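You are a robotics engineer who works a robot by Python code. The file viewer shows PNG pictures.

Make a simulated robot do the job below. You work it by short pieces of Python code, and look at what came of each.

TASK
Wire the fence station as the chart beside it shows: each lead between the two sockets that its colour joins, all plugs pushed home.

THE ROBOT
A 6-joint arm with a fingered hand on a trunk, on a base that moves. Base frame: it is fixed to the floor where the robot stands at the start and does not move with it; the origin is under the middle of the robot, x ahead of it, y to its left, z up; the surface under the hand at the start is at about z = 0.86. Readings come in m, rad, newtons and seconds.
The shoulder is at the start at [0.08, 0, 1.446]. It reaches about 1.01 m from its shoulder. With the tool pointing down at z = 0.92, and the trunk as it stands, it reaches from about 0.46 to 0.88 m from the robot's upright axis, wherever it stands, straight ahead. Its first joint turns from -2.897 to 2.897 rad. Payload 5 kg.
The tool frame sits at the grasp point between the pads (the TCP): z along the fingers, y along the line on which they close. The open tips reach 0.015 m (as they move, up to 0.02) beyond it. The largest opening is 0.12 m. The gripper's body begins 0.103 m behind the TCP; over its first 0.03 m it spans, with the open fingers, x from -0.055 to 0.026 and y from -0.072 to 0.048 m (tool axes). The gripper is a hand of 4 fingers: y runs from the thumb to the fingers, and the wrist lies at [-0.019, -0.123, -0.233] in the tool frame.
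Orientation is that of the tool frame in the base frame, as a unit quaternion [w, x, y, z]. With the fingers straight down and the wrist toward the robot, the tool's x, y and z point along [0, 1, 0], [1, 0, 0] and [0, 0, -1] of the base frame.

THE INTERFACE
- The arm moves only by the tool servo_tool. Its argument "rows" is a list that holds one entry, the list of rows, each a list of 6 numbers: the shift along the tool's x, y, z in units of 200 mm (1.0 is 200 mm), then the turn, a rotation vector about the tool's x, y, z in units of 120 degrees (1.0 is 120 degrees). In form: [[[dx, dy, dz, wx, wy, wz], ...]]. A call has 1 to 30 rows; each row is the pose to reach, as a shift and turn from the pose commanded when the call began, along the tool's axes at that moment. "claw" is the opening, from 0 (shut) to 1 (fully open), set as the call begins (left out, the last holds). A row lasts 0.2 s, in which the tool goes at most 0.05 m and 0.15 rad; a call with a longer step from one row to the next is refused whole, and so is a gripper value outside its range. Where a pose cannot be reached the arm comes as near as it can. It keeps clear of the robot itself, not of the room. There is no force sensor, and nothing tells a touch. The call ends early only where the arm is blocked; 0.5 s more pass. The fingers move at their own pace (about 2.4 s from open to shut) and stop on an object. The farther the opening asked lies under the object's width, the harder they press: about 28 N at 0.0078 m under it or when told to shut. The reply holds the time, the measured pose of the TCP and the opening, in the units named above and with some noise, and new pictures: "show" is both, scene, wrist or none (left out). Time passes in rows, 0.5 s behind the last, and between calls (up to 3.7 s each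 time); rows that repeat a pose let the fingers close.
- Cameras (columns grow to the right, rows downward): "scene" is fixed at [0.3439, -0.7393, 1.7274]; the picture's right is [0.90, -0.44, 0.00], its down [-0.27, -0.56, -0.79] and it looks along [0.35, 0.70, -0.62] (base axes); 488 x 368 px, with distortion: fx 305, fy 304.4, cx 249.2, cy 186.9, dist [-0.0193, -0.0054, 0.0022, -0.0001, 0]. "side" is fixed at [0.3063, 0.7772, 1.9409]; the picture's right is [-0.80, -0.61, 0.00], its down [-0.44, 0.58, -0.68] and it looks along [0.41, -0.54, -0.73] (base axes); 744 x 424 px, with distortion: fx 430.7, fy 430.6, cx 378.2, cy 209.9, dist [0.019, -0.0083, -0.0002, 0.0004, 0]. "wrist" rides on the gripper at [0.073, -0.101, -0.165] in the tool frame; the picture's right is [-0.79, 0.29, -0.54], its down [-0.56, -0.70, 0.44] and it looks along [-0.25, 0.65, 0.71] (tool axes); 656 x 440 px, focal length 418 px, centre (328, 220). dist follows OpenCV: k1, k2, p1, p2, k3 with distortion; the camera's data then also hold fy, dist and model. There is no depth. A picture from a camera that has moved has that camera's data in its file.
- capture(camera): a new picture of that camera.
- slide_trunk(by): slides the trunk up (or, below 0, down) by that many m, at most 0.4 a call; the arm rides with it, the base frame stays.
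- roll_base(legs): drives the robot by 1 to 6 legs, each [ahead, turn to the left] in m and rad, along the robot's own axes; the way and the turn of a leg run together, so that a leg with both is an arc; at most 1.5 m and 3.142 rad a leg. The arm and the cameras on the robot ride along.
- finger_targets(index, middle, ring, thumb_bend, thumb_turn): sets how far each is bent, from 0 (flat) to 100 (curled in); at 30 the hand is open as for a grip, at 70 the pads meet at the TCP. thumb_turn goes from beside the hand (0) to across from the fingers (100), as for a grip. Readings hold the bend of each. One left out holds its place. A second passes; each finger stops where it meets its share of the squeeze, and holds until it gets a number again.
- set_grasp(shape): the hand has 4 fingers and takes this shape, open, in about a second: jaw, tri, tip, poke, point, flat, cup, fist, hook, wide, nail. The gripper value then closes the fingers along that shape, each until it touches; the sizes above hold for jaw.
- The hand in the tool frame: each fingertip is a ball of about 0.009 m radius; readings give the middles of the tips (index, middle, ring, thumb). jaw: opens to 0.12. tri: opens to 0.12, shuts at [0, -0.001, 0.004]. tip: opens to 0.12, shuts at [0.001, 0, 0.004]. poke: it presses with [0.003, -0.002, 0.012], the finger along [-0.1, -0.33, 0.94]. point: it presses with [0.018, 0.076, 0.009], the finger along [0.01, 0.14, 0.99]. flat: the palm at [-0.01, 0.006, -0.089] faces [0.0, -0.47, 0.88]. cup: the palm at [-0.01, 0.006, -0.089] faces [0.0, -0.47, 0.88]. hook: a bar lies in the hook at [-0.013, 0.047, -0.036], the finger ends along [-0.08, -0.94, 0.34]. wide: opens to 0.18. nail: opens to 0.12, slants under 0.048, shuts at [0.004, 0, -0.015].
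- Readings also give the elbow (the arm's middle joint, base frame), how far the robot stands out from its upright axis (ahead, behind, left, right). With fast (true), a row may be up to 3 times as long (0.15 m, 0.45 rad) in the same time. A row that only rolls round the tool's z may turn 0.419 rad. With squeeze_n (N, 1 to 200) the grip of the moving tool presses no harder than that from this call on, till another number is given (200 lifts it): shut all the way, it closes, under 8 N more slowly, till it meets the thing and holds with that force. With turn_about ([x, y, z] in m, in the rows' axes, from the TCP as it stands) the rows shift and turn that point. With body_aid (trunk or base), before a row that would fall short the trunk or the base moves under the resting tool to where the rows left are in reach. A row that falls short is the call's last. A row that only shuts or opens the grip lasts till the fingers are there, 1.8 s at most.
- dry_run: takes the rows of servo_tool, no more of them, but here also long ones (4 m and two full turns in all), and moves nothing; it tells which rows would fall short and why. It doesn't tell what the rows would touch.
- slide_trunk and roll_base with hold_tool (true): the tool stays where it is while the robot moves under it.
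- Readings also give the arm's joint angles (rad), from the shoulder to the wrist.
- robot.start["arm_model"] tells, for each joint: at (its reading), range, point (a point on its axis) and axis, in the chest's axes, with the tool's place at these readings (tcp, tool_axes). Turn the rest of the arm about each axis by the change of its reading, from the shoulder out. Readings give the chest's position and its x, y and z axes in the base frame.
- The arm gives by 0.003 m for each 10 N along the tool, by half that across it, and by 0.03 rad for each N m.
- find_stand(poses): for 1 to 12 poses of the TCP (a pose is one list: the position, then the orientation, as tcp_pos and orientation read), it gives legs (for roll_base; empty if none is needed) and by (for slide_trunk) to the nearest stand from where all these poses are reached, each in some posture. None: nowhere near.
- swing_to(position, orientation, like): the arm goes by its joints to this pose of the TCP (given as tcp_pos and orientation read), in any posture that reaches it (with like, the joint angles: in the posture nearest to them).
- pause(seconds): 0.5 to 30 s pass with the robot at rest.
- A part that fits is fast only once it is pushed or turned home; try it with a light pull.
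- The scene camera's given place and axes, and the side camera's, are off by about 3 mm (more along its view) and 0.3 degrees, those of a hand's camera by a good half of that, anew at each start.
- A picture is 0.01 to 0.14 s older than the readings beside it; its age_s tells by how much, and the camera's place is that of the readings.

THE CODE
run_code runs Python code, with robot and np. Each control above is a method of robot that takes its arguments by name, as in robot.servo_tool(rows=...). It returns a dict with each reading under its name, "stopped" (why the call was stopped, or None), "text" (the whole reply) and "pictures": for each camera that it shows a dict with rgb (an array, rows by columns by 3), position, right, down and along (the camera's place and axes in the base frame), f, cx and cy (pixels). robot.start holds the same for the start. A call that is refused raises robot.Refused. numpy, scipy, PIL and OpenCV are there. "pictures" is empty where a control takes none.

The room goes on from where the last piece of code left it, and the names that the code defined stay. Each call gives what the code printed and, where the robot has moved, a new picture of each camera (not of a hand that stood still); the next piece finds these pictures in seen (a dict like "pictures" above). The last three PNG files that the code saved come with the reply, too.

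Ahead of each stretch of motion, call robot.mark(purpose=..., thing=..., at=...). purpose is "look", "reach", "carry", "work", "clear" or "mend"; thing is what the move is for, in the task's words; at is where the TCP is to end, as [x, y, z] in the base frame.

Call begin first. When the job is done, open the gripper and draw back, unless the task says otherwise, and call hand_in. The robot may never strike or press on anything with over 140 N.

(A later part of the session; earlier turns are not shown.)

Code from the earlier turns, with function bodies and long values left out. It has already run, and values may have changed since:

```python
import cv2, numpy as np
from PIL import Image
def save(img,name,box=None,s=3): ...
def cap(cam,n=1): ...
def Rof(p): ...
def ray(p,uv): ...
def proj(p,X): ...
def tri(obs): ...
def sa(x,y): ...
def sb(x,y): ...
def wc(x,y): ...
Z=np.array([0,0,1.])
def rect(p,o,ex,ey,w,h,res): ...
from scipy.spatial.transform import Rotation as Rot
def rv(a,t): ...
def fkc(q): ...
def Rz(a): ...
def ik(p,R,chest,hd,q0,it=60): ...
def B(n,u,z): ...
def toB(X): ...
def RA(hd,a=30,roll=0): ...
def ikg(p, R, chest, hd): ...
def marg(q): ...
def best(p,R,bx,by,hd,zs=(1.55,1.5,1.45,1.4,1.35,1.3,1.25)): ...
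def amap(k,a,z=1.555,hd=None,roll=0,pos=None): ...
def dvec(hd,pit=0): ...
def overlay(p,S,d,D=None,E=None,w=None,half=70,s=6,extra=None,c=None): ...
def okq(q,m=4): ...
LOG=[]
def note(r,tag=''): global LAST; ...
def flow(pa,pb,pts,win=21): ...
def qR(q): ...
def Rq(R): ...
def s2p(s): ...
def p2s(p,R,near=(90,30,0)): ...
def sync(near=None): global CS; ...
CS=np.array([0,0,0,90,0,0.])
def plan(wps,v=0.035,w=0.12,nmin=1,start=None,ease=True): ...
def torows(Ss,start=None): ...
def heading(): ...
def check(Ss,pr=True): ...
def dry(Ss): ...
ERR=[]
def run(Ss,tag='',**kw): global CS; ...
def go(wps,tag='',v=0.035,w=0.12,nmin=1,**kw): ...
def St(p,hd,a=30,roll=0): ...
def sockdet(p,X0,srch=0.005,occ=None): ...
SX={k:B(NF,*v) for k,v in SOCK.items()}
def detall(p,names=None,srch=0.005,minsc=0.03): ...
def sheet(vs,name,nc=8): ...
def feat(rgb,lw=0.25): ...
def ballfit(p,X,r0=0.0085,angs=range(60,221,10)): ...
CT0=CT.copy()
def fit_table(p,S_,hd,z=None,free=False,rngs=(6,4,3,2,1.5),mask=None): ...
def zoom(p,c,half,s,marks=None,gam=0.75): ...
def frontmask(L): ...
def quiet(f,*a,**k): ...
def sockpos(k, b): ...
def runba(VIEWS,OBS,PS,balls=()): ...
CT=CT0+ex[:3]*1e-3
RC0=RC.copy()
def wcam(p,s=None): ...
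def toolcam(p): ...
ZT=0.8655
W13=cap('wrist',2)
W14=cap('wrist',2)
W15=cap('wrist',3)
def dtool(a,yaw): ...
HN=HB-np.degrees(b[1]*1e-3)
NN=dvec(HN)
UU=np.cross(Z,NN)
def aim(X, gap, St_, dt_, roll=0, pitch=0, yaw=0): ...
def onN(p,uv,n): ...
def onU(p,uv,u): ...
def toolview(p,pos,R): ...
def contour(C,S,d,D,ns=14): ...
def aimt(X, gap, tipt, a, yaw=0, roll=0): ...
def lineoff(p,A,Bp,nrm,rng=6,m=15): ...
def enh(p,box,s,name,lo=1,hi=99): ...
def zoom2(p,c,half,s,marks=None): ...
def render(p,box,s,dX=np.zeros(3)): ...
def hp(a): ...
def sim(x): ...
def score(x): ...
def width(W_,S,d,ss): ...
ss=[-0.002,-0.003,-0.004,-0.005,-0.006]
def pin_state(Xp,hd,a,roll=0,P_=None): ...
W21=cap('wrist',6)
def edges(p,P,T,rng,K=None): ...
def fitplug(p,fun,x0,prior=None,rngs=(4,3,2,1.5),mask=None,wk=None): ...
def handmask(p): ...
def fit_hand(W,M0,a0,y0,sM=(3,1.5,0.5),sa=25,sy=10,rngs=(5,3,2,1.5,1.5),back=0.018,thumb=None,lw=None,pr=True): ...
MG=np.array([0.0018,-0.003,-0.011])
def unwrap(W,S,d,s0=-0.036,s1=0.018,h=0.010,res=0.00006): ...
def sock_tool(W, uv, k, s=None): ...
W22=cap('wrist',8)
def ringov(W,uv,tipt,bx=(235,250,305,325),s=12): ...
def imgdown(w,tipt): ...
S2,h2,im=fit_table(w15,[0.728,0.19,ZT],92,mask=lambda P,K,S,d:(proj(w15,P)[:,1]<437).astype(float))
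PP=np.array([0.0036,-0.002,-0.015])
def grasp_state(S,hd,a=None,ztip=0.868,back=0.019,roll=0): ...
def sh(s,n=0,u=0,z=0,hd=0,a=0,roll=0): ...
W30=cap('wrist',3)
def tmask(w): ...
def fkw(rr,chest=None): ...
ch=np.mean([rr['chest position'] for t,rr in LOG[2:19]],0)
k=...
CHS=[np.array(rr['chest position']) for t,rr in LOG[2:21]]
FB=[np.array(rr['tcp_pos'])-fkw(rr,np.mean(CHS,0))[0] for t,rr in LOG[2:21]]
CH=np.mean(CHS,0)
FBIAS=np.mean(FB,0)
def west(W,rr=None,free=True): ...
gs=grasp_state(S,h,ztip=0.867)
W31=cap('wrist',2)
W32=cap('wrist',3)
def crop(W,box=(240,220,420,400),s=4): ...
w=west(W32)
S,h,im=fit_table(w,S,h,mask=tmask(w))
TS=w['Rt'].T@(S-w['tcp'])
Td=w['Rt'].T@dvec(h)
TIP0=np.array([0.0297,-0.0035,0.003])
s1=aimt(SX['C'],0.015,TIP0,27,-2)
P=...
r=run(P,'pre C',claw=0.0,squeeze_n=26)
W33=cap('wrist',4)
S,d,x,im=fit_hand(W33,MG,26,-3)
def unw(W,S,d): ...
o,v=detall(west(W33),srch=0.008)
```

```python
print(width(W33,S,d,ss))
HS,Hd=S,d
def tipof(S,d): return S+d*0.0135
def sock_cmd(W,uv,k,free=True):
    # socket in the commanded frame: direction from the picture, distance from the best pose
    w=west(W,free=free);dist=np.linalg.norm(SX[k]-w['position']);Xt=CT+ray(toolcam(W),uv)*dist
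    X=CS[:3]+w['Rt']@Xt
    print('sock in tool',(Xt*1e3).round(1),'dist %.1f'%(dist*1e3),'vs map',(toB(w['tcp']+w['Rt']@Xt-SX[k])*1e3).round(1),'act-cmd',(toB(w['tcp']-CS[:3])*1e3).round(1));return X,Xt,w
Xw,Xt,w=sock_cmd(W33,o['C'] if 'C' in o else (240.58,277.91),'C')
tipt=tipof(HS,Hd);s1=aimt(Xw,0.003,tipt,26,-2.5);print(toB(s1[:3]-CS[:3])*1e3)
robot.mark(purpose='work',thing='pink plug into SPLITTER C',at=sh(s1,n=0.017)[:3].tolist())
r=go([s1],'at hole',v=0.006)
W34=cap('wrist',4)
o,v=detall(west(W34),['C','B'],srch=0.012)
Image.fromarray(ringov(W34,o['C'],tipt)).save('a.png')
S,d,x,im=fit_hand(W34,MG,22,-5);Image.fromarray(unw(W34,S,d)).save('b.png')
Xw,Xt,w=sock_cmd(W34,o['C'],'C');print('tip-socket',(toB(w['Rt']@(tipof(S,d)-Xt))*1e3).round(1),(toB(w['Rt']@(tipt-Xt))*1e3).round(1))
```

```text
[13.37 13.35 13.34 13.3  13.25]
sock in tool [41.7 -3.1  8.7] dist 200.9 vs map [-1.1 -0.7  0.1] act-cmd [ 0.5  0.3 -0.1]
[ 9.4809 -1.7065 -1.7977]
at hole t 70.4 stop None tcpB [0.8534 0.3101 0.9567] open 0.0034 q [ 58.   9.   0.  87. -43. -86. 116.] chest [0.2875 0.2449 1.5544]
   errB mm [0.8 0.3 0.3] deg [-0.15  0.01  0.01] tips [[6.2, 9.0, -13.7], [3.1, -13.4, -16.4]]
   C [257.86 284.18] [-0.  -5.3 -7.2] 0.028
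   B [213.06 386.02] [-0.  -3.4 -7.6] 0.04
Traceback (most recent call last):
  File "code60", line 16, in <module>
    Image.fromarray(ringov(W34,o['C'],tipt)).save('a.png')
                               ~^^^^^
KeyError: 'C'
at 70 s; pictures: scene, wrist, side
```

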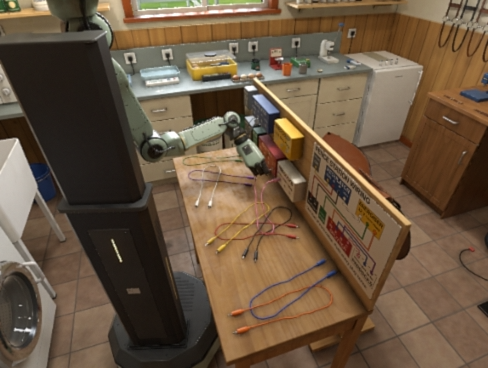

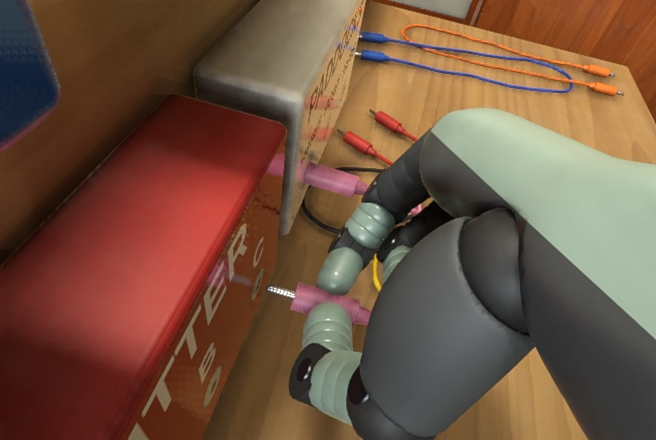

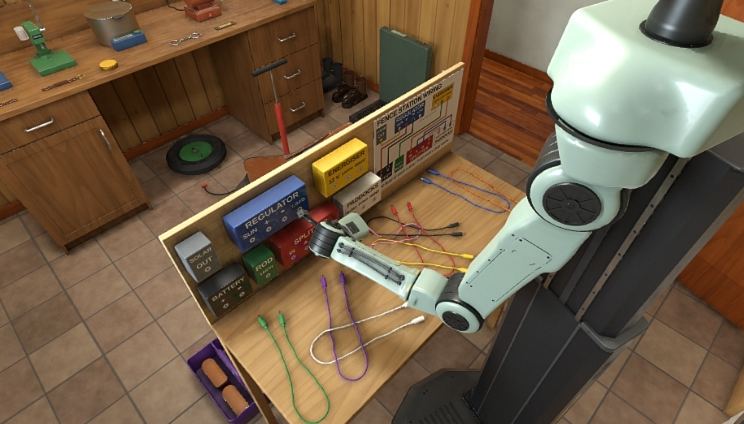

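```python
def tipsof(W):
    return W.get('tips',LAST['fingertips'])
for nm,W_,a0,y0 in[('W13',W13,25,0),('W14',W14,25,-2.5),('W15',W15,24,-4),('W21',W21,23,-3),('W22',W22,23,-2),('W31',W31,28,0),('W32',W32,28,-2),('W33',W33,22,-5),('W34',W34,22,-5)]:
    print(nm,end=' ');S,d,x,im=fit_hand(W_,MG,a0,y0,sM=(3,5,10),sa=3,thumb=(0.003,-0.015,-0.0165))
    M=S-0.018*d;print('     M',(M*1e3).round(1),'distM %.1f'%(np.linalg.norm(M-CT)*1e3),width(W_,S,d,ss))
uvC=np.array([257.86,284.18])
Image.fromarray(ringov(W34,uvC,tipt)).save('a.png')
Image.fromarray(unw(W34,S,d)).save('b.png')
Xw,Xt,w=sock_cmd(W34,uvC,'C');print('tip-socket',(toB(w['Rt']@(tipof(S,d)-Xt))*1e3).round(1),(toB(w['Rt']@(tipt-Xt))*1e3).round(1))
```

```text
W13 hand: x [-0.85  1.85 -2.54 26.13 -1.45  0.1 ] S [18.3 -1.6 -5.7] tip [30.4 -1.9  0.2] dist 196.5 e 0.80
     M [  2.1  -1.2 -13.7] distM 193.9 [12.78 12.65 13.18 13.21 13.26]
W14 hand: x [-0.45  0.6  -2.06 25.12 -2.47  0.02] S [18.5 -3.2 -5.4] tip [30.8 -3.8  0.3] dist 195.6 e 0.84
     M [  2.3  -2.4 -13.1] distM 193.7 [12.78 12.73 12.64 13.27 13.29]
W15 hand: x [-0.16  1.63  0.11 23.72 -5.11  0.07] S [18.  -3.  -3.8] tip [30.3 -4.2  1.6] dist 196.6 e 0.95
     M [  1.6  -1.4 -11. ] distM 196.1 [12.91 13.01 12.98 12.96 12.93]
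W21 hand: x [-0.29 -0.02  2.01 21.97 -3.58 -0.16] S [17.4 -4.1 -2.5] tip [29.9 -5.   2.5] dist 197.0 e 0.87
     M [ 0.7 -3.  -9.3] distM 197.0 [13.15 13.16 13.22 13.19 13.12]
W22 hand: x [-0.43 -0.08  2.25 23.   -2.24 -0.15] S [17.1 -3.8 -2.1] tip [29.5 -4.3  3.2] dist 198.0 e 0.93
     M [ 0.5 -3.1 -9.1] distM 197.1 [13.22 13.05 13.1  13.18 13.13]
W31 hand: x [ 0.04  0.17 -0.63 28.06  0.14  0.08] S [18.  -2.8 -3.1] tip [29.9 -2.8  3.3] dist 198.8 e 0.82
     M [  2.1  -2.8 -11.5] distM 194.7 [12.9  12.85 12.82 13.43 13.5 ]
W32 hand: x [-0.2   1.36 -2.36 28.33 -1.9   0.07] S [18.6 -2.2 -4.6] tip [30.4 -2.7  1.8] dist 197.4 e 0.82
     M [  2.7  -1.6 -13.2] distM 193.8 [12.77 12.75 13.25 13.21 13.29]
W33 hand: x [ 0.66  2.85  2.64 21.71 -5.13 -0.21] S [18.1 -1.8 -1.7] tip [30.6 -3.   3.3] dist 198.5 e 1.13
     M [ 1.4 -0.1 -8.3] distM 198.9 [13.56 13.55 13.53 13.5  13.44]
W34 hand: x [ 0.52  2.53  2.3  23.09 -4.55 -0.43] S [17.9 -1.9 -1.6] tip [30.3 -3.   3.6] dist 198.9 e 1.21
     M [ 1.4 -0.5 -8.7] distM 198.4 [13.48 13.46 13.43 13.38 13.36]
sock in tool [34.6 -4.9  2. ] dist 195.6 vs map [-1.5 -0.9  0.2] act-cmd [-0.2 -0.3 -0.5]
tip-socket [-3.2 -1.8 -3.3] [-3.3 -0.3 -0.6]
at 70 s; pictures: a.png, b.png
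```

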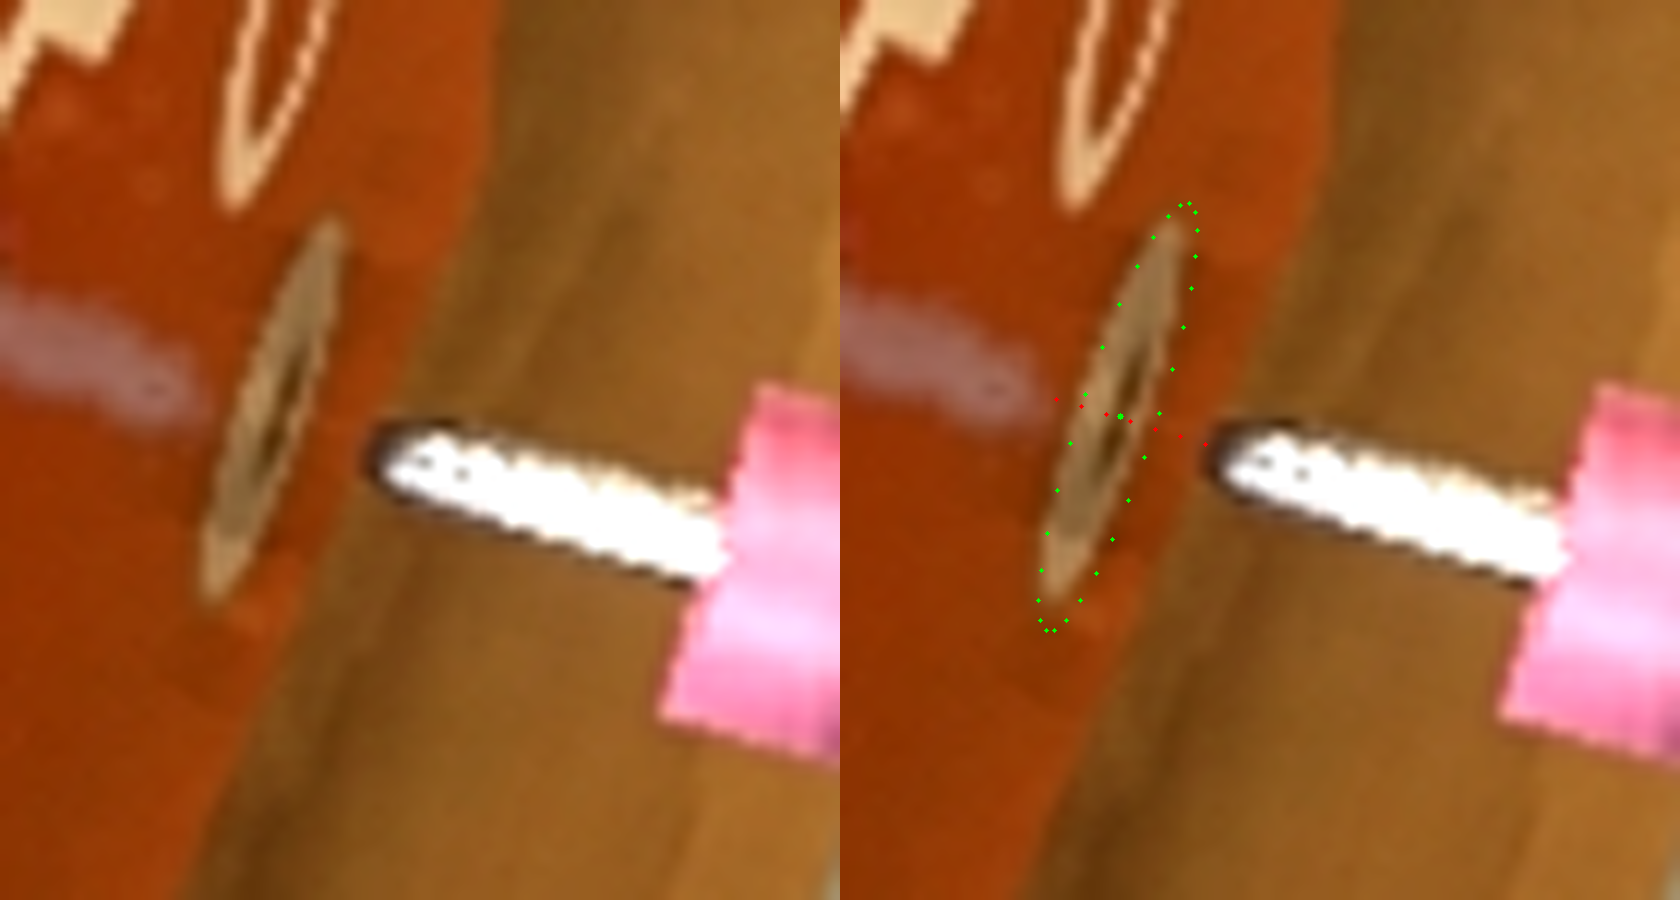

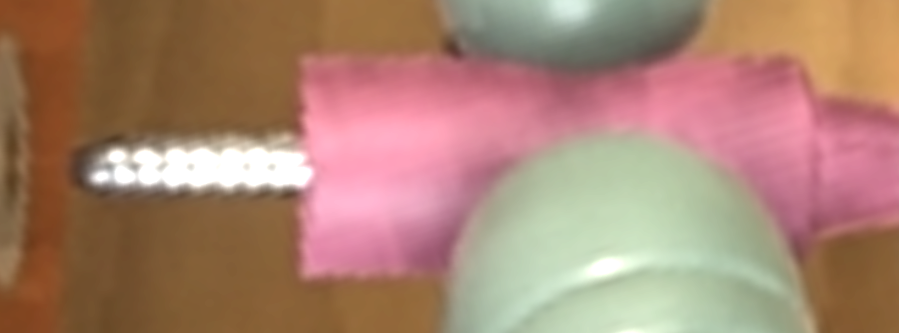

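```python
s=sh(CS,u=0.0003,z=0.0006)
r=run([sh(s,n=t) for t in(0.0015,0.0035,0.0055,0.0075)],'enter')
W35=cap('wrist',3)
sheet([crop(W35,(230,230,380,350),6),unw(W35,HS,Hd)],'a.png',1)
```

```text
enter t 71.7 stop None tcpB [0.8592 0.3099 0.9571] open 0.0036 q [ 58.  10.   0.  86. -43. -86. 116.] chest [0.288  0.2446 1.5546]
   errB mm [-1.  -0.1  0.1] deg [-0.15 -0.12  0.  ] tips [[6.2, 9.0, -13.7], [3.1, -13.4, -16.4]]
at 72 s; pictures: scene, wrist, side, a.png
```

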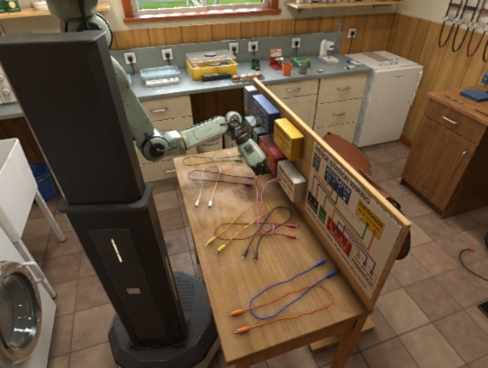

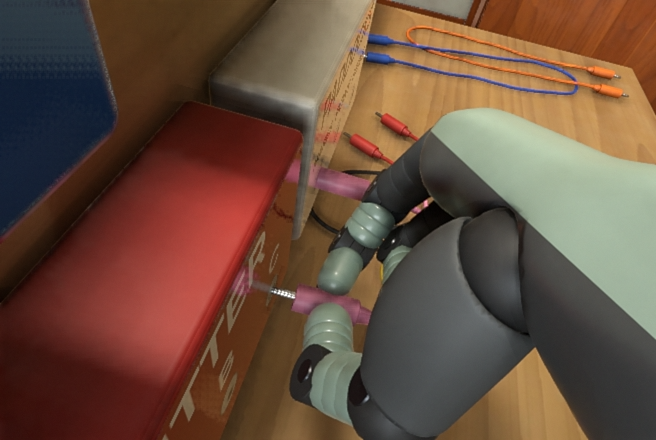

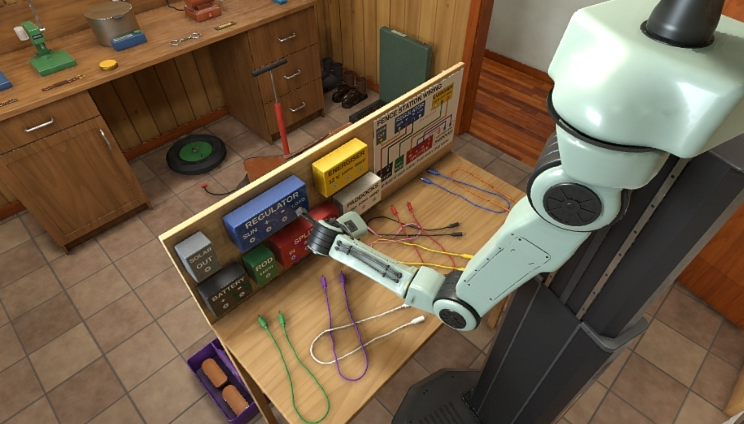

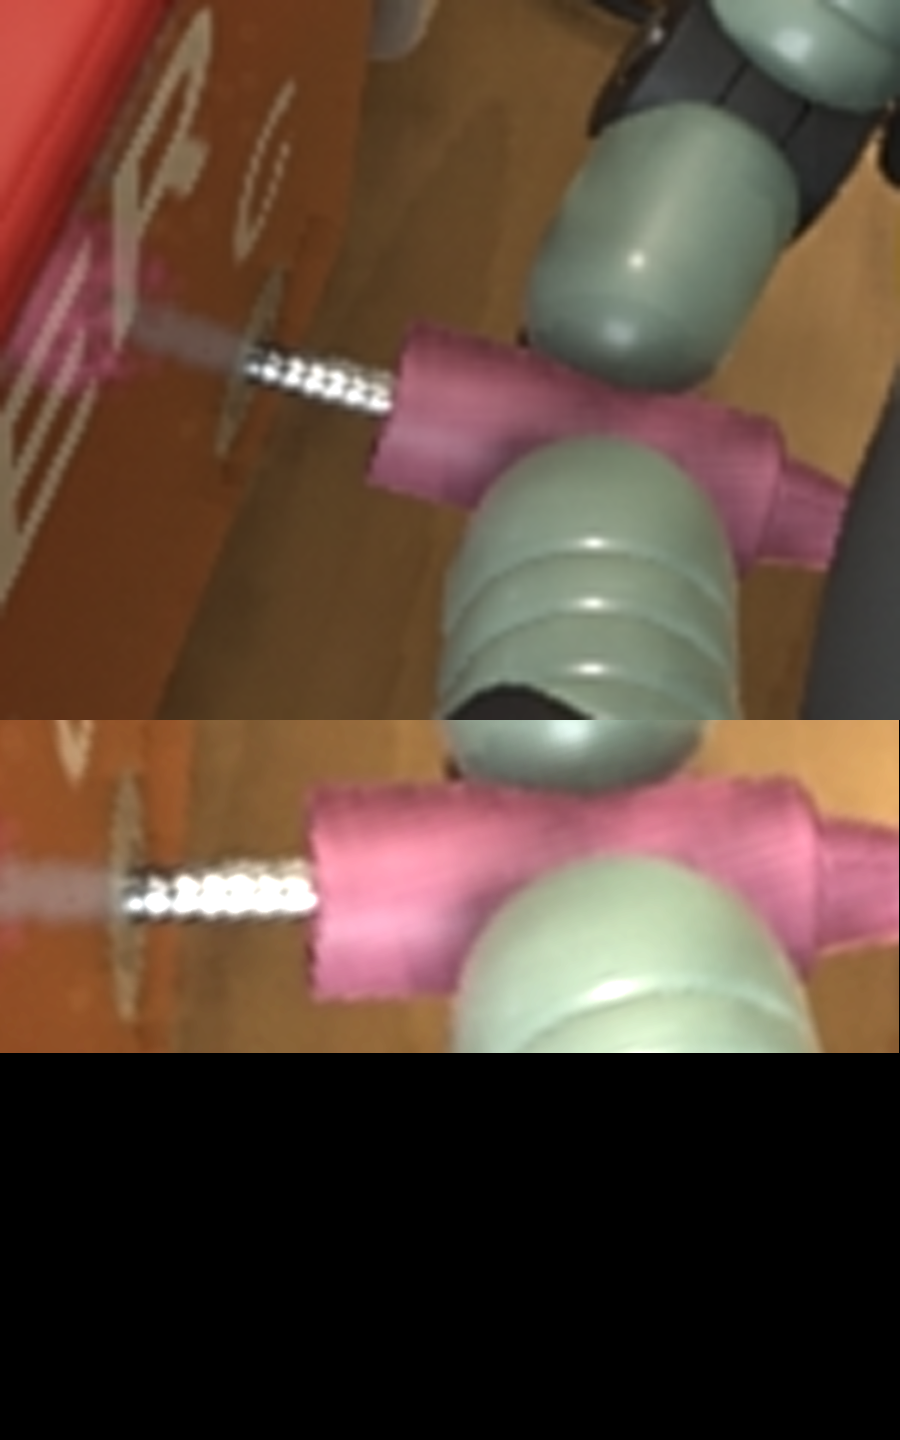

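```python
def pushpath(dep,du,dz,a1,over=0.005,yaw1=None):
    p,R=s2p(CS);Xp=p+R@MG;h0,a0,ro=CS[3:];h1=h0 if yaw1 is None else HN+yaw1;out=[]
    L=0.0135-dep+over
    for f,g_ in[(0.08,0.5),(0.2,1),(0.4,1),(0.62,1),(0.84,1),(1,1)]:
        out.append(pin_state(Xp+NN*L*f+(UU*du+Z*dz)*g_,h0+(h1-h0)*f,a0+(a1-a0)*min(1,f*1.3),ro))
    return out
r=run(pushpath(0.0027,0.0016,0.0022,27.5,over=0.004),'home');print(r['chest axes'][2])
W36=cap('wrist',3)
save(W36['rgb'],'a.png',(230,230,380,350),6)
```

```text
home t 73.3 stop None tcpB [0.868  0.3108 0.9591] open 0.0036 q [ 59.  11.   0.  85. -43. -85. 117.] chest [0.2851 0.2458 1.5542]
   errB mm [-7.2 -0.7 -0.2] deg [0.08 0.21 0.03] tips [[5.6, 9.3, -14.0], [2.1, -14.3, -16.9]]
[-0.0016, 0.0002, 1.0]
at 73 s; pictures: scene, wrist, side, a.png
```

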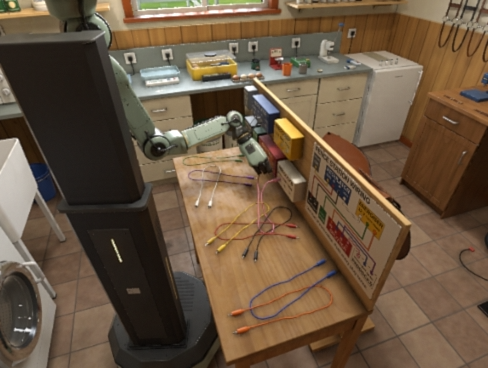

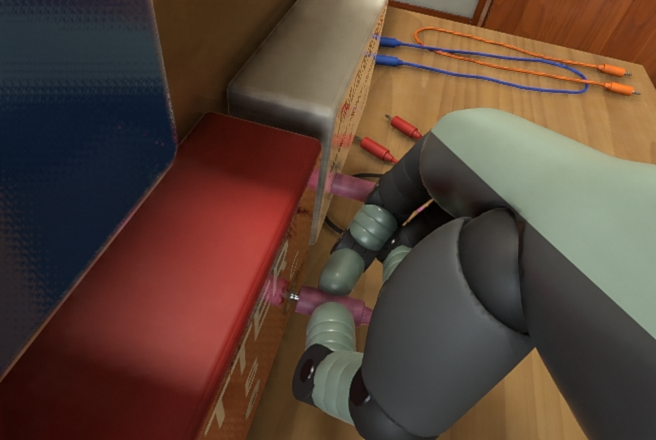

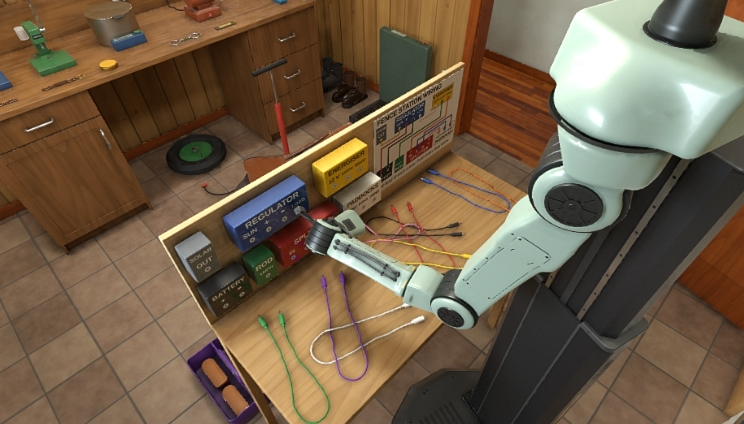

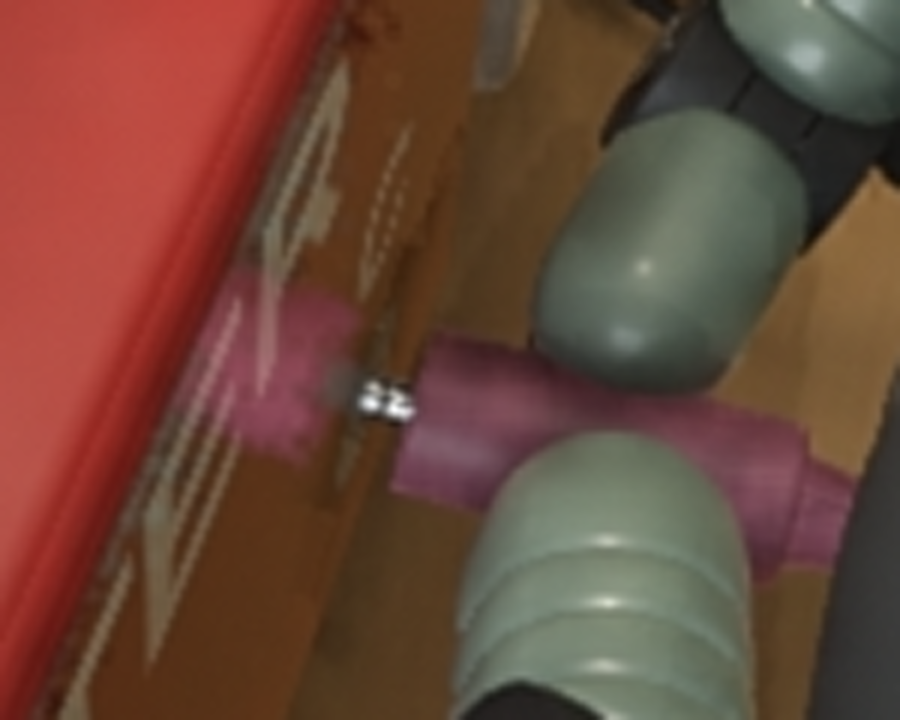

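```python
Image.fromarray(unw(W36,HS-Hd*0.0015,Hd)).save('b.png')
s=CS.copy()
r=run([sh(s,u=0.0007,z=0.0012),sh(s,n=0.001,u=0.0014,z=0.0023),sh(s,n=0.002,u=0.0014,z=0.0023)],'align');print(r['chest axes'][2])
W37=cap('wrist',3)
save(W37['rgb'],'a.png',(230,230,380,350),6)
```

```text
align t 74.2 stop None tcpB [0.8721 0.3111 0.9606] open 0.0035 q [ 59.  11.   0.  84. -43. -85. 117.] chest [0.2866 0.2445 1.554 ]
   errB mm [-5.1 -1.8 -1. ] deg [ 0.1   0.32 -0.08] tips [[5.6, 9.3, -14.0], [2.1, -14.3, -16.9]]
[-0.0009, 0.0001, 1.0]
at 74 s; pictures: scene, wrist, side, b.png, a.png
```

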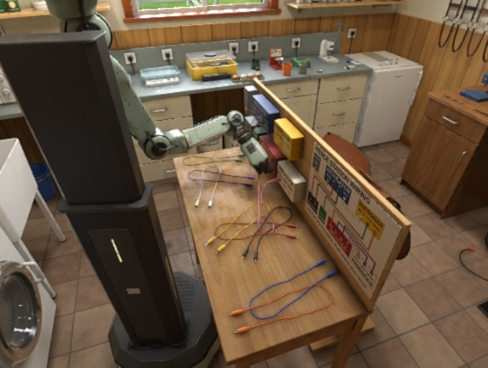

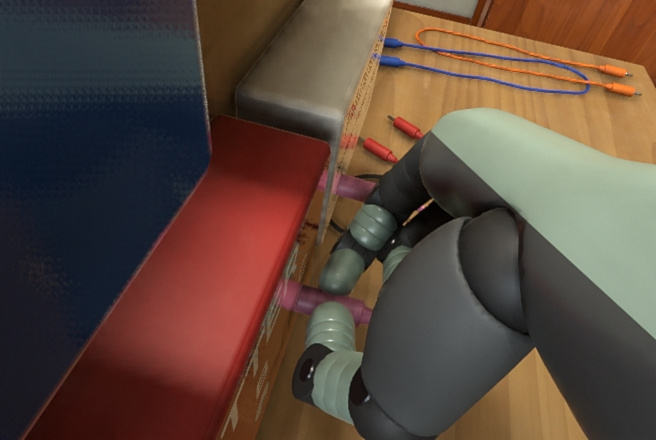

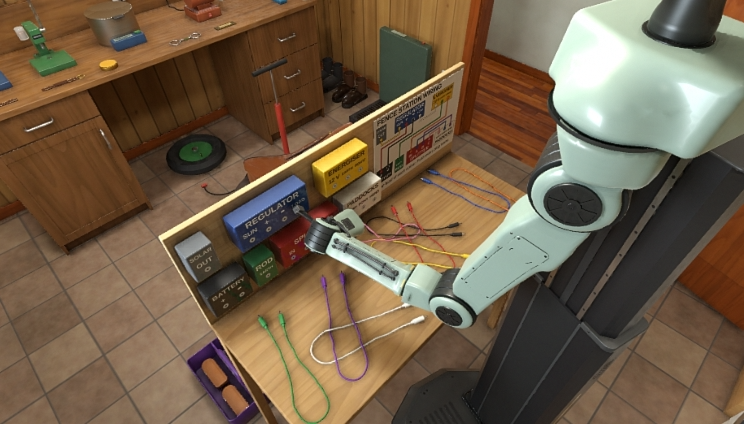

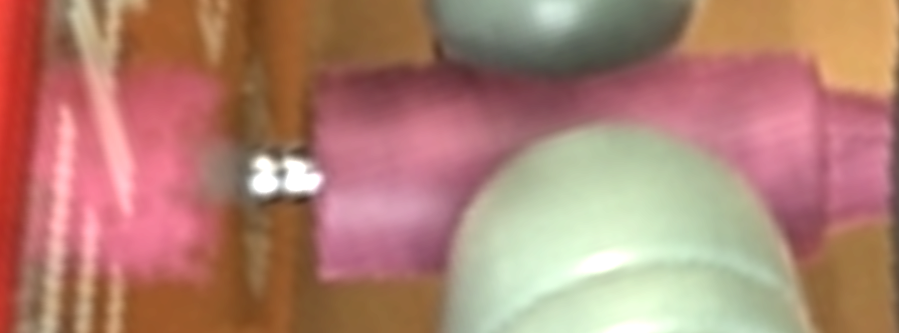

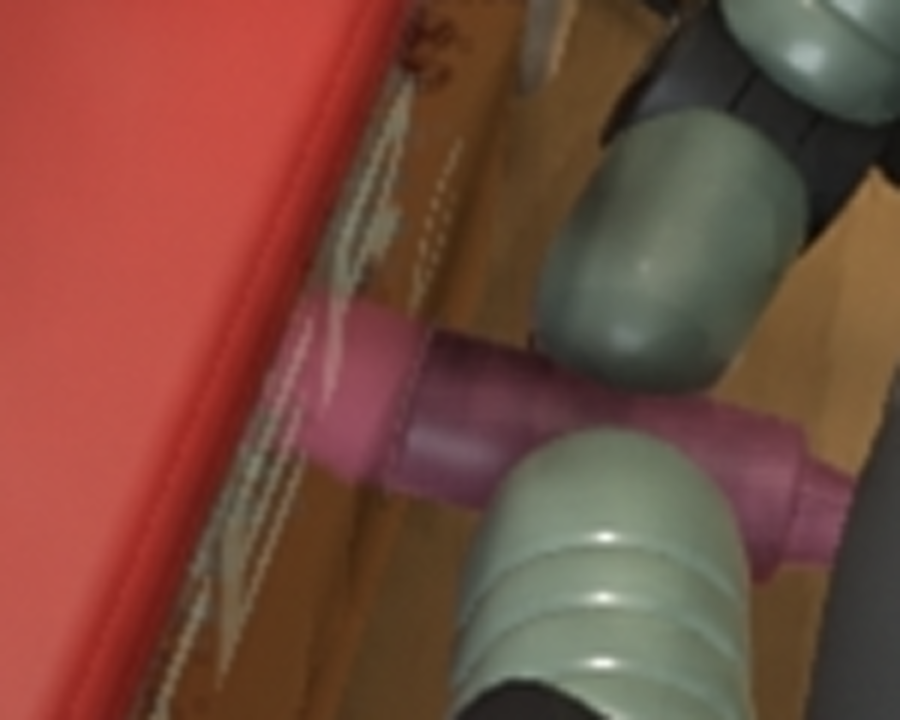

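```python
def finish(name,press=0.0015):
    e=toB(ERR[-1][:3]);neutral=e[0]+0.0005
    s=CS.copy()
    if press: run([sh(s,n=press)],'press')
    r=run([sh(s,n=neutral*0.6,u=e[1]*0.3),sh(s,n=neutral,u=e[1]*0.3),sh(s,n=neutral-0.002),sh(s,n=neutral-0.004)],'pull',claw=0.0,squeeze_n=4)
    Wp=cap('wrist',2);return Wp
def release(name,claw=0.16):
    robot.mark(purpose='clear',thing=name,at=sh(CS,n=-0.016,z=0.01)[:3].tolist())
    r=run([sh(CS,n=-0.002),sh(CS,n=-0.007,z=0.002),sh(CS,n=-0.018,z=0.009)],'release',claw=claw,squeeze_n=200)
    return cap('wrist',2)
Wp=finish('C',press=0)
sheet([crop(Wp,(230,230,380,350),5)],'a.png')
Sp=np.array([0.8432,0.2508,ZT]);AG=32;gs=grasp_state(Sp,-42.4,ztip=0.867)
P=plan([sh(CS,n=-0.06,z=0.015),sh(gs,z=0.06),sh(gs,z=0.014)]);check(P);dry(P)
```

```text
pull t 75.4 stop None tcpB [0.8703 0.3126 0.9609] open 0.0039 q [ 58.  11.   0.  85. -43. -85. 117.] chest [0.2895 0.2441 1.5543]
   errB mm [ 1.7 -0.4 -0.7] deg [0.28 0.11 0.2 ] tips [[4.6, 10.7, -13.5], [4.2, -15.1, -16.0]]
rows 8 qmin [  46.    6.    0.   55.  -46. -102.  117.] qmax [ 57.  20.   0.  92. -41. -87. 166.]
every row is in reach
fingertips at the last pose, as now bent (base frame): [[0.821, 0.253, 0.881], [0.8, 0.291, 0.917], [0.785, 0.309, 0.913], [0.837, 0.273, 0.882]]
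at 75 s; pictures: scene, wrist, side, a.png
```

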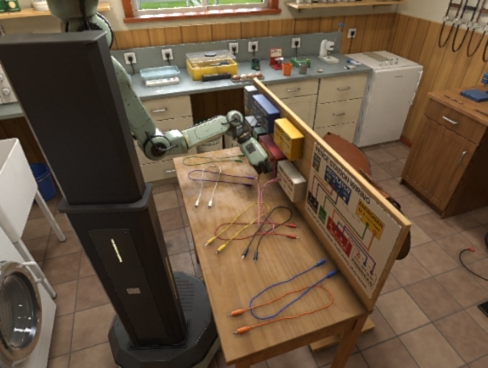

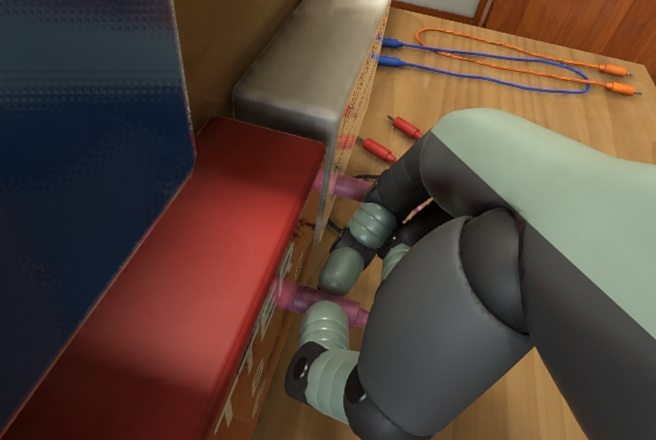

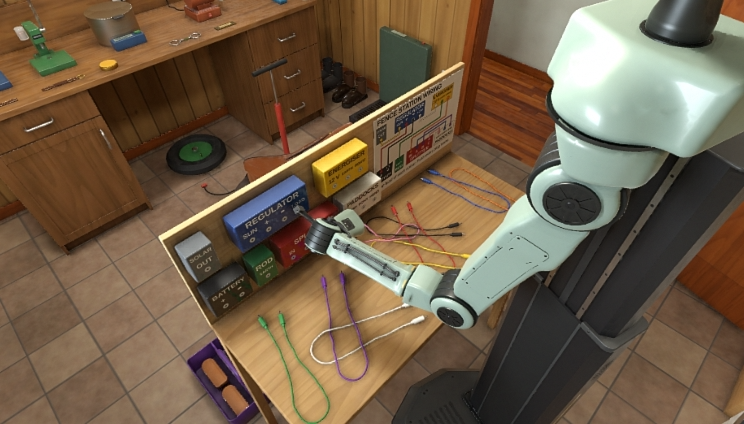

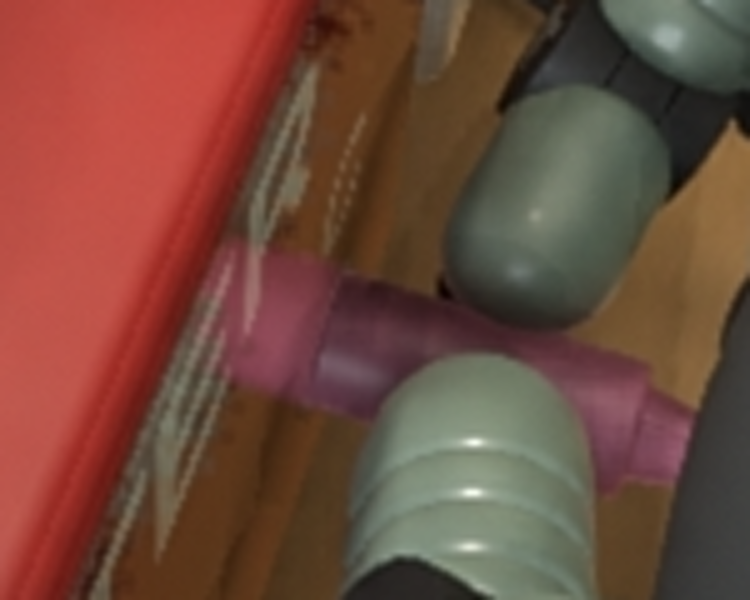

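```python
Sp1=np.array([0.8783,0.295,ZT])
for a_ in(32,28):
    for h_ in(-39.5,-35): check([grasp_state(Sp1,h_,a=a_,ztip=0.867)])
Wr=release('pink plug in C')
robot.mark(purpose='reach',thing='purple lead, first plug',at=gs[:3].tolist())
P=plan([sh(CS,n=-0.045,u=0.02,z=0.012,hd=-5),sh(gs,z=0.06),sh(gs,z=0.014)],v=0.03)
r=run(P,'pre purple2')
Wg=cap('wrist',3);w=west(Wg)
S,h,im=fit_table(w,Sp,-42.4,mask=tmask(w));sheet([crop(Wr,(200,220,380,400)),crop(Wg),im],'a.png')
```

```text
rows 1 qmin [ 43.  30.   0.  34. -41. -91. 173.] qmax [ 43.  30.   0.  34. -41. -91. 173.]
rows 1 qmin [ 43.  26.   0.  41. -42. -91. 168.] qmax [ 43.  26.   0.  41. -42. -91. 168.]
rows 1 qmin [ 44.  31.   0.  35. -38. -92. 169.] qmax [ 44.  31.   0.  35. -38. -92. 169.]
rows 1 qmin [ 44.  27.   0.  42. -40. -92. 164.] qmax [ 44.  27.   0.  42. -40. -92. 164.]
release t 76.5 stop None tcpB [0.8497 0.3123 0.9699] open 0.0196 q [ 58.   8.   0.  91. -43. -87. 116.] chest [0.2889 0.2441 1.554 ]
   errB mm [-0.9 -0.7 -0.7] deg [0.28 0.11 0.2 ] tips [[4.4, 19.4, -14.9], [4.0, -20.3, -16.3]]
pre purple2 t 78.6 stop None tcpB [0.7911 0.364  0.8683] open 0.0203 q [ 46.  20.   0.  55. -42. -98. 166.] chest [0.2894 0.2441 1.554 ]
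   errB mm [-0.3  0.7  1.9] deg [-0.27  0.06 -0.01] tips [[4.4, 19.4, -14.9], [2.7, -19.6, -16.2]]
plug S [0.8427 0.2501 0.8655] hd -42.4 [ 6.45 29.88 13.69] e 0.89
at 79 s; pictures: scene, wrist, side
```

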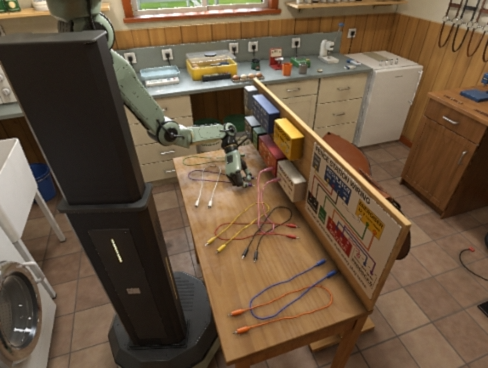

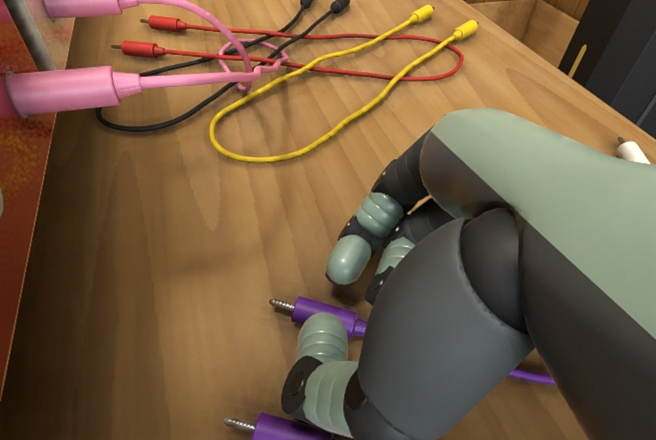

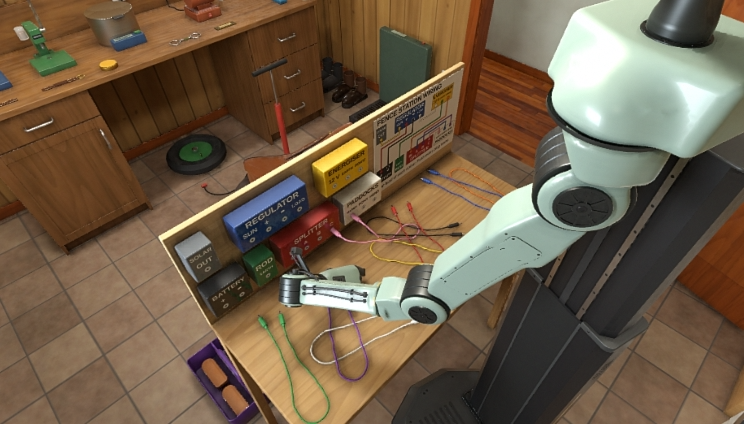

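```python
def grab(S,h,a=None,ztip=0.867,roll=0):
    global TS,Td,Wg2
    w0=west(Wg);off=w0['tcp']-CS[:3];off[2]=0
    gs=grasp_state(S-off*0.6,h,a=a,ztip=ztip,roll=roll)
    r=run(plan([gs],v=0.008),'down');print(r['bend'])
    Wg1=cap('wrist',1)
    r=run([CS.copy()],'close5',claw=0.0,squeeze_n=5);print(r['bend'])
    Wg2=cap('wrist',3)
    w=west(Wg2);S,h,im=fit_table(w,S,h,mask=tmask(w))
    TS=w['Rt'].T@(S-w['tcp']);Td=w['Rt'].T@dvec(h);print('S',TS*1e3,'M',(TS-0.018*Td)*1e3,np.degrees([np.arctan2(Td[2],Td[0]),np.arcsin(Td[1])]),'tcp z',w['tcp'][2],'PP z',(w['tcp']+w['Rt']@PP)[2])
    sheet([crop(Wg1,s=3),crop(Wg2,s=3),im],'g.png')
grab(S,h)
```

```text
down t 79.6 stop None tcpB [0.7896 0.3635 0.8545] open 0.0204 q [ 47.  21.   0.  51. -41. -96. 168.] chest [0.2887 0.2442 1.5541]
   errB mm [-1.2  1.3  2.1] deg [-0.29  0.1   0.09] tips [[4.4, 19.4, -14.9], [4.0, -20.0, -17.5]]
[72.0, 93.0, 95.0, 48.0, 100.0]
close5 t 80.5 stop None tcpB [0.7896 0.3635 0.8545] open 0.0079 q [ 47.  21.   0.  51. -41. -96. 168.] chest [0.2888 0.244  1.554 ]
   errB mm [-1.2  1.3  2.1] deg [-0.05  0.04  0.05] tips [[4.9, 12.2, -13.8], [3.0, -16.0, -16.6]]
[74.0, 93.0, 95.0, 48.0, 100.0]
plug S [0.8425 0.2498 0.8655] hd -42.8 [ 6.44 29.93 13.69] e 0.99
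S [17.9386 -1.0695 -0.896 ] M [  2.6652  -1.2198 -10.4197] [31.9455  0.4787] tcp z 0.855253978099838 PP z 0.8698775047584644
at 81 s; pictures: scene, wrist, side, g.png
```

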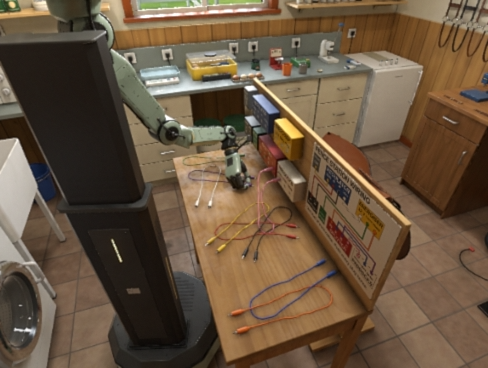

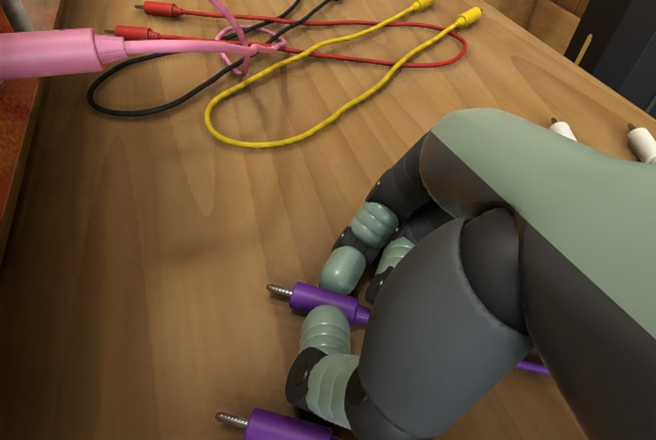

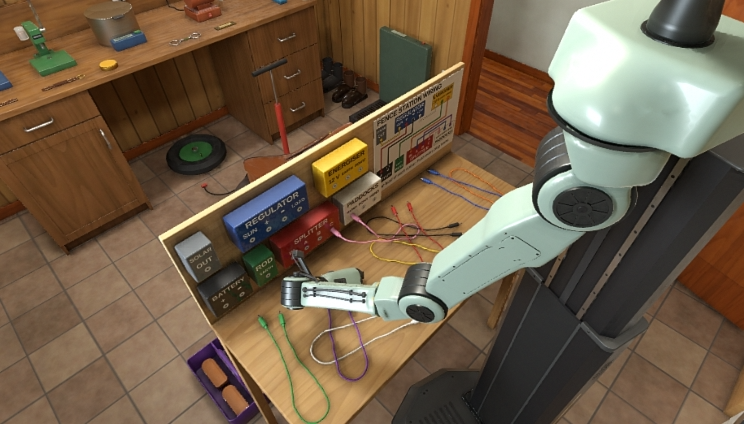

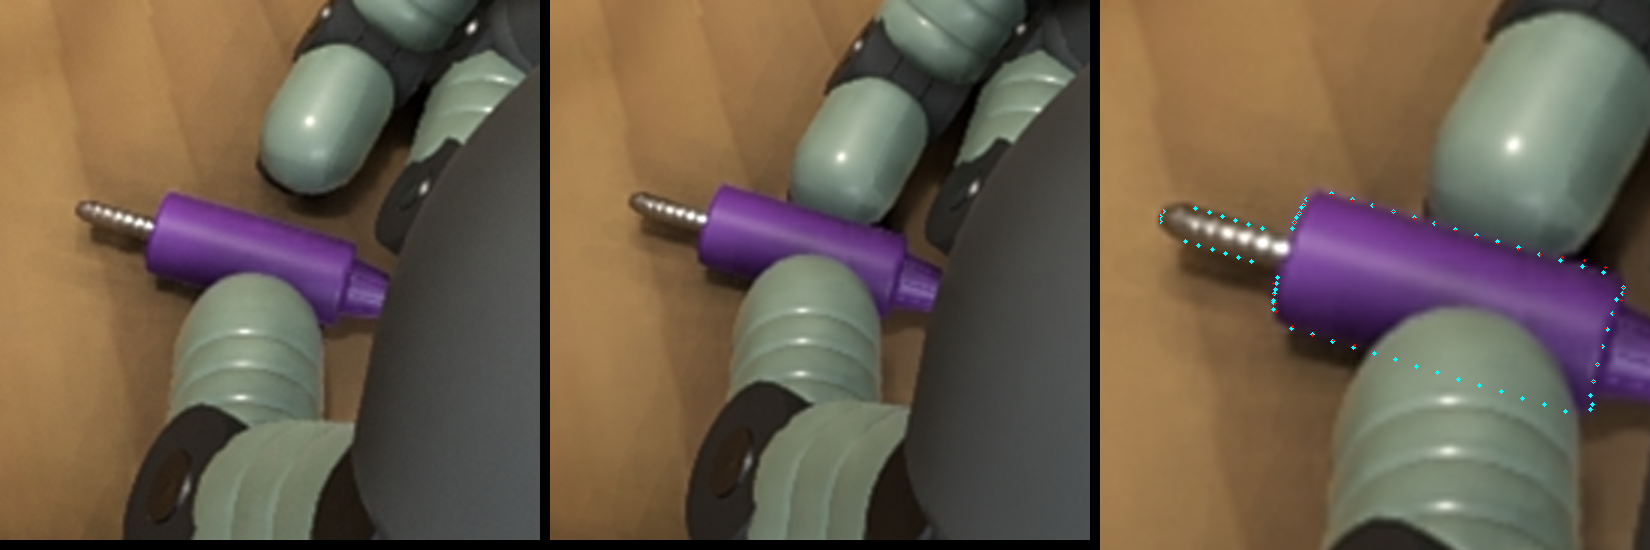

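```python
def lift_then(wps,**kw):
    s0=sh(CS,z=0.008);return np.vstack([sh(CS,z=0.002),s0,plan(wps,start=s0,**kw)])
def prelook(k,a0=26,y0=-3,lw=None,near=None):
    global HS,Hd,Wq,uvS
    Wq=cap('wrist',4)
    HS,Hd,x,im=fit_hand(Wq,MG,a0,y0,lw=lw)
    o,v=detall(west(Wq),[k]+(near or []),srch=0.010,minsc=0.0);uvS=o[k]
    ro=ringov(Wq,uvS,tipof(HS,Hd),bx=(int(uvS[0])-20,int(uvS[1])-30,int(uvS[0])+50,int(uvS[1])+30),s=8)
    top=np.zeros((550,550+ro.shape[1],3),np.uint8);top[:,:550]=im;top[:ro.shape[0],550:]=ro
    bot=np.zeros((334,top.shape[1],3),np.uint8);u=unw(Wq,HS,Hd);bot[:u.shape[0],:u.shape[1]]=u
    for i,vv_ in enumerate(v): bot[:vv_.shape[0],910+i*220:910+i*220+vv_.shape[1]]=vv_
    Image.fromarray(np.vstack([top,bot])).save('q.png')
    Xw,Xt,w=sock_cmd(Wq,uvS,k);print('tip-socket',(toB(w['Rt']@(tipof(HS,Hd)-Xt))*1e3).round(1),'width',width(Wq,HS,Hd,ss))
    dw=w['Rt']@Hd;print('plug in world: left %.1f up %.1f'%tuple(np.degrees([dw@UU,dw@Z])))
    return Xw
s1=aimt(SX['HERD'],0.014,TIP0+[0,0,0.001],28,-2)
robot.mark(purpose='carry',thing='purple lead, first plug, to PADDOCKS HENS',at=s1[:3].tolist())
P=lift_then([sh(CS,z=0.07,n=-0.015),St(B(0.76,0.34,1.01),-25,30),St(B(0.78,0.16,1.02),HN,28),sh(s1,n=-0.035,z=0.01),s1]);check(P)
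r=run(P,'pre HENS',claw=0.0,squeeze_n=24)
Xw=prelook('HERD',near=['PONY'])
```

```text
rows 16 qmin [  46.   -4.    0.   51.  -48. -108.   93.] qmax [ 82.  21.   0. 111. -35. -70. 168.]
pre HENS t 84.2 stop None tcpB [0.8437 0.1329 0.9561] open 0.0021 q [ 82.   5.   0.  92. -36. -70.  98.] chest [0.2893 0.2442 1.554 ]
   errB mm [ 0.4 -1.5 -2.5] deg [ 0.27  0.13 -0.08] tips [[4.6, 9.7, -13.7], [3.1, -14.3, -16.4]]
hand: x [ 1.09  0.57  0.59 30.16  5.84  0.04] S [18.  -0.6 -1. ] tip [29.6  0.8  5.8] dist 202.6 e 1.17
   HERD [239.55 277.9 ] [-0.  -2.4 -2.5] 0.047
   PONY [190.76 376.85] [ 0.  -1.8 -2.6] 0.054
sock in tool [42.4 -4.1  7.5] dist 199.4 vs map [-0.8 -0.8  0.2] act-cmd [ 0.3 -0.9 -2.4]
tip-socket [-12.3  -4.4  -4.4] width [13.1  12.95 12.9  12.79 12.7 ]
plug in world: left -7.8 up -2.5
at 84 s; pictures: scene, wrist, side, q.png
```

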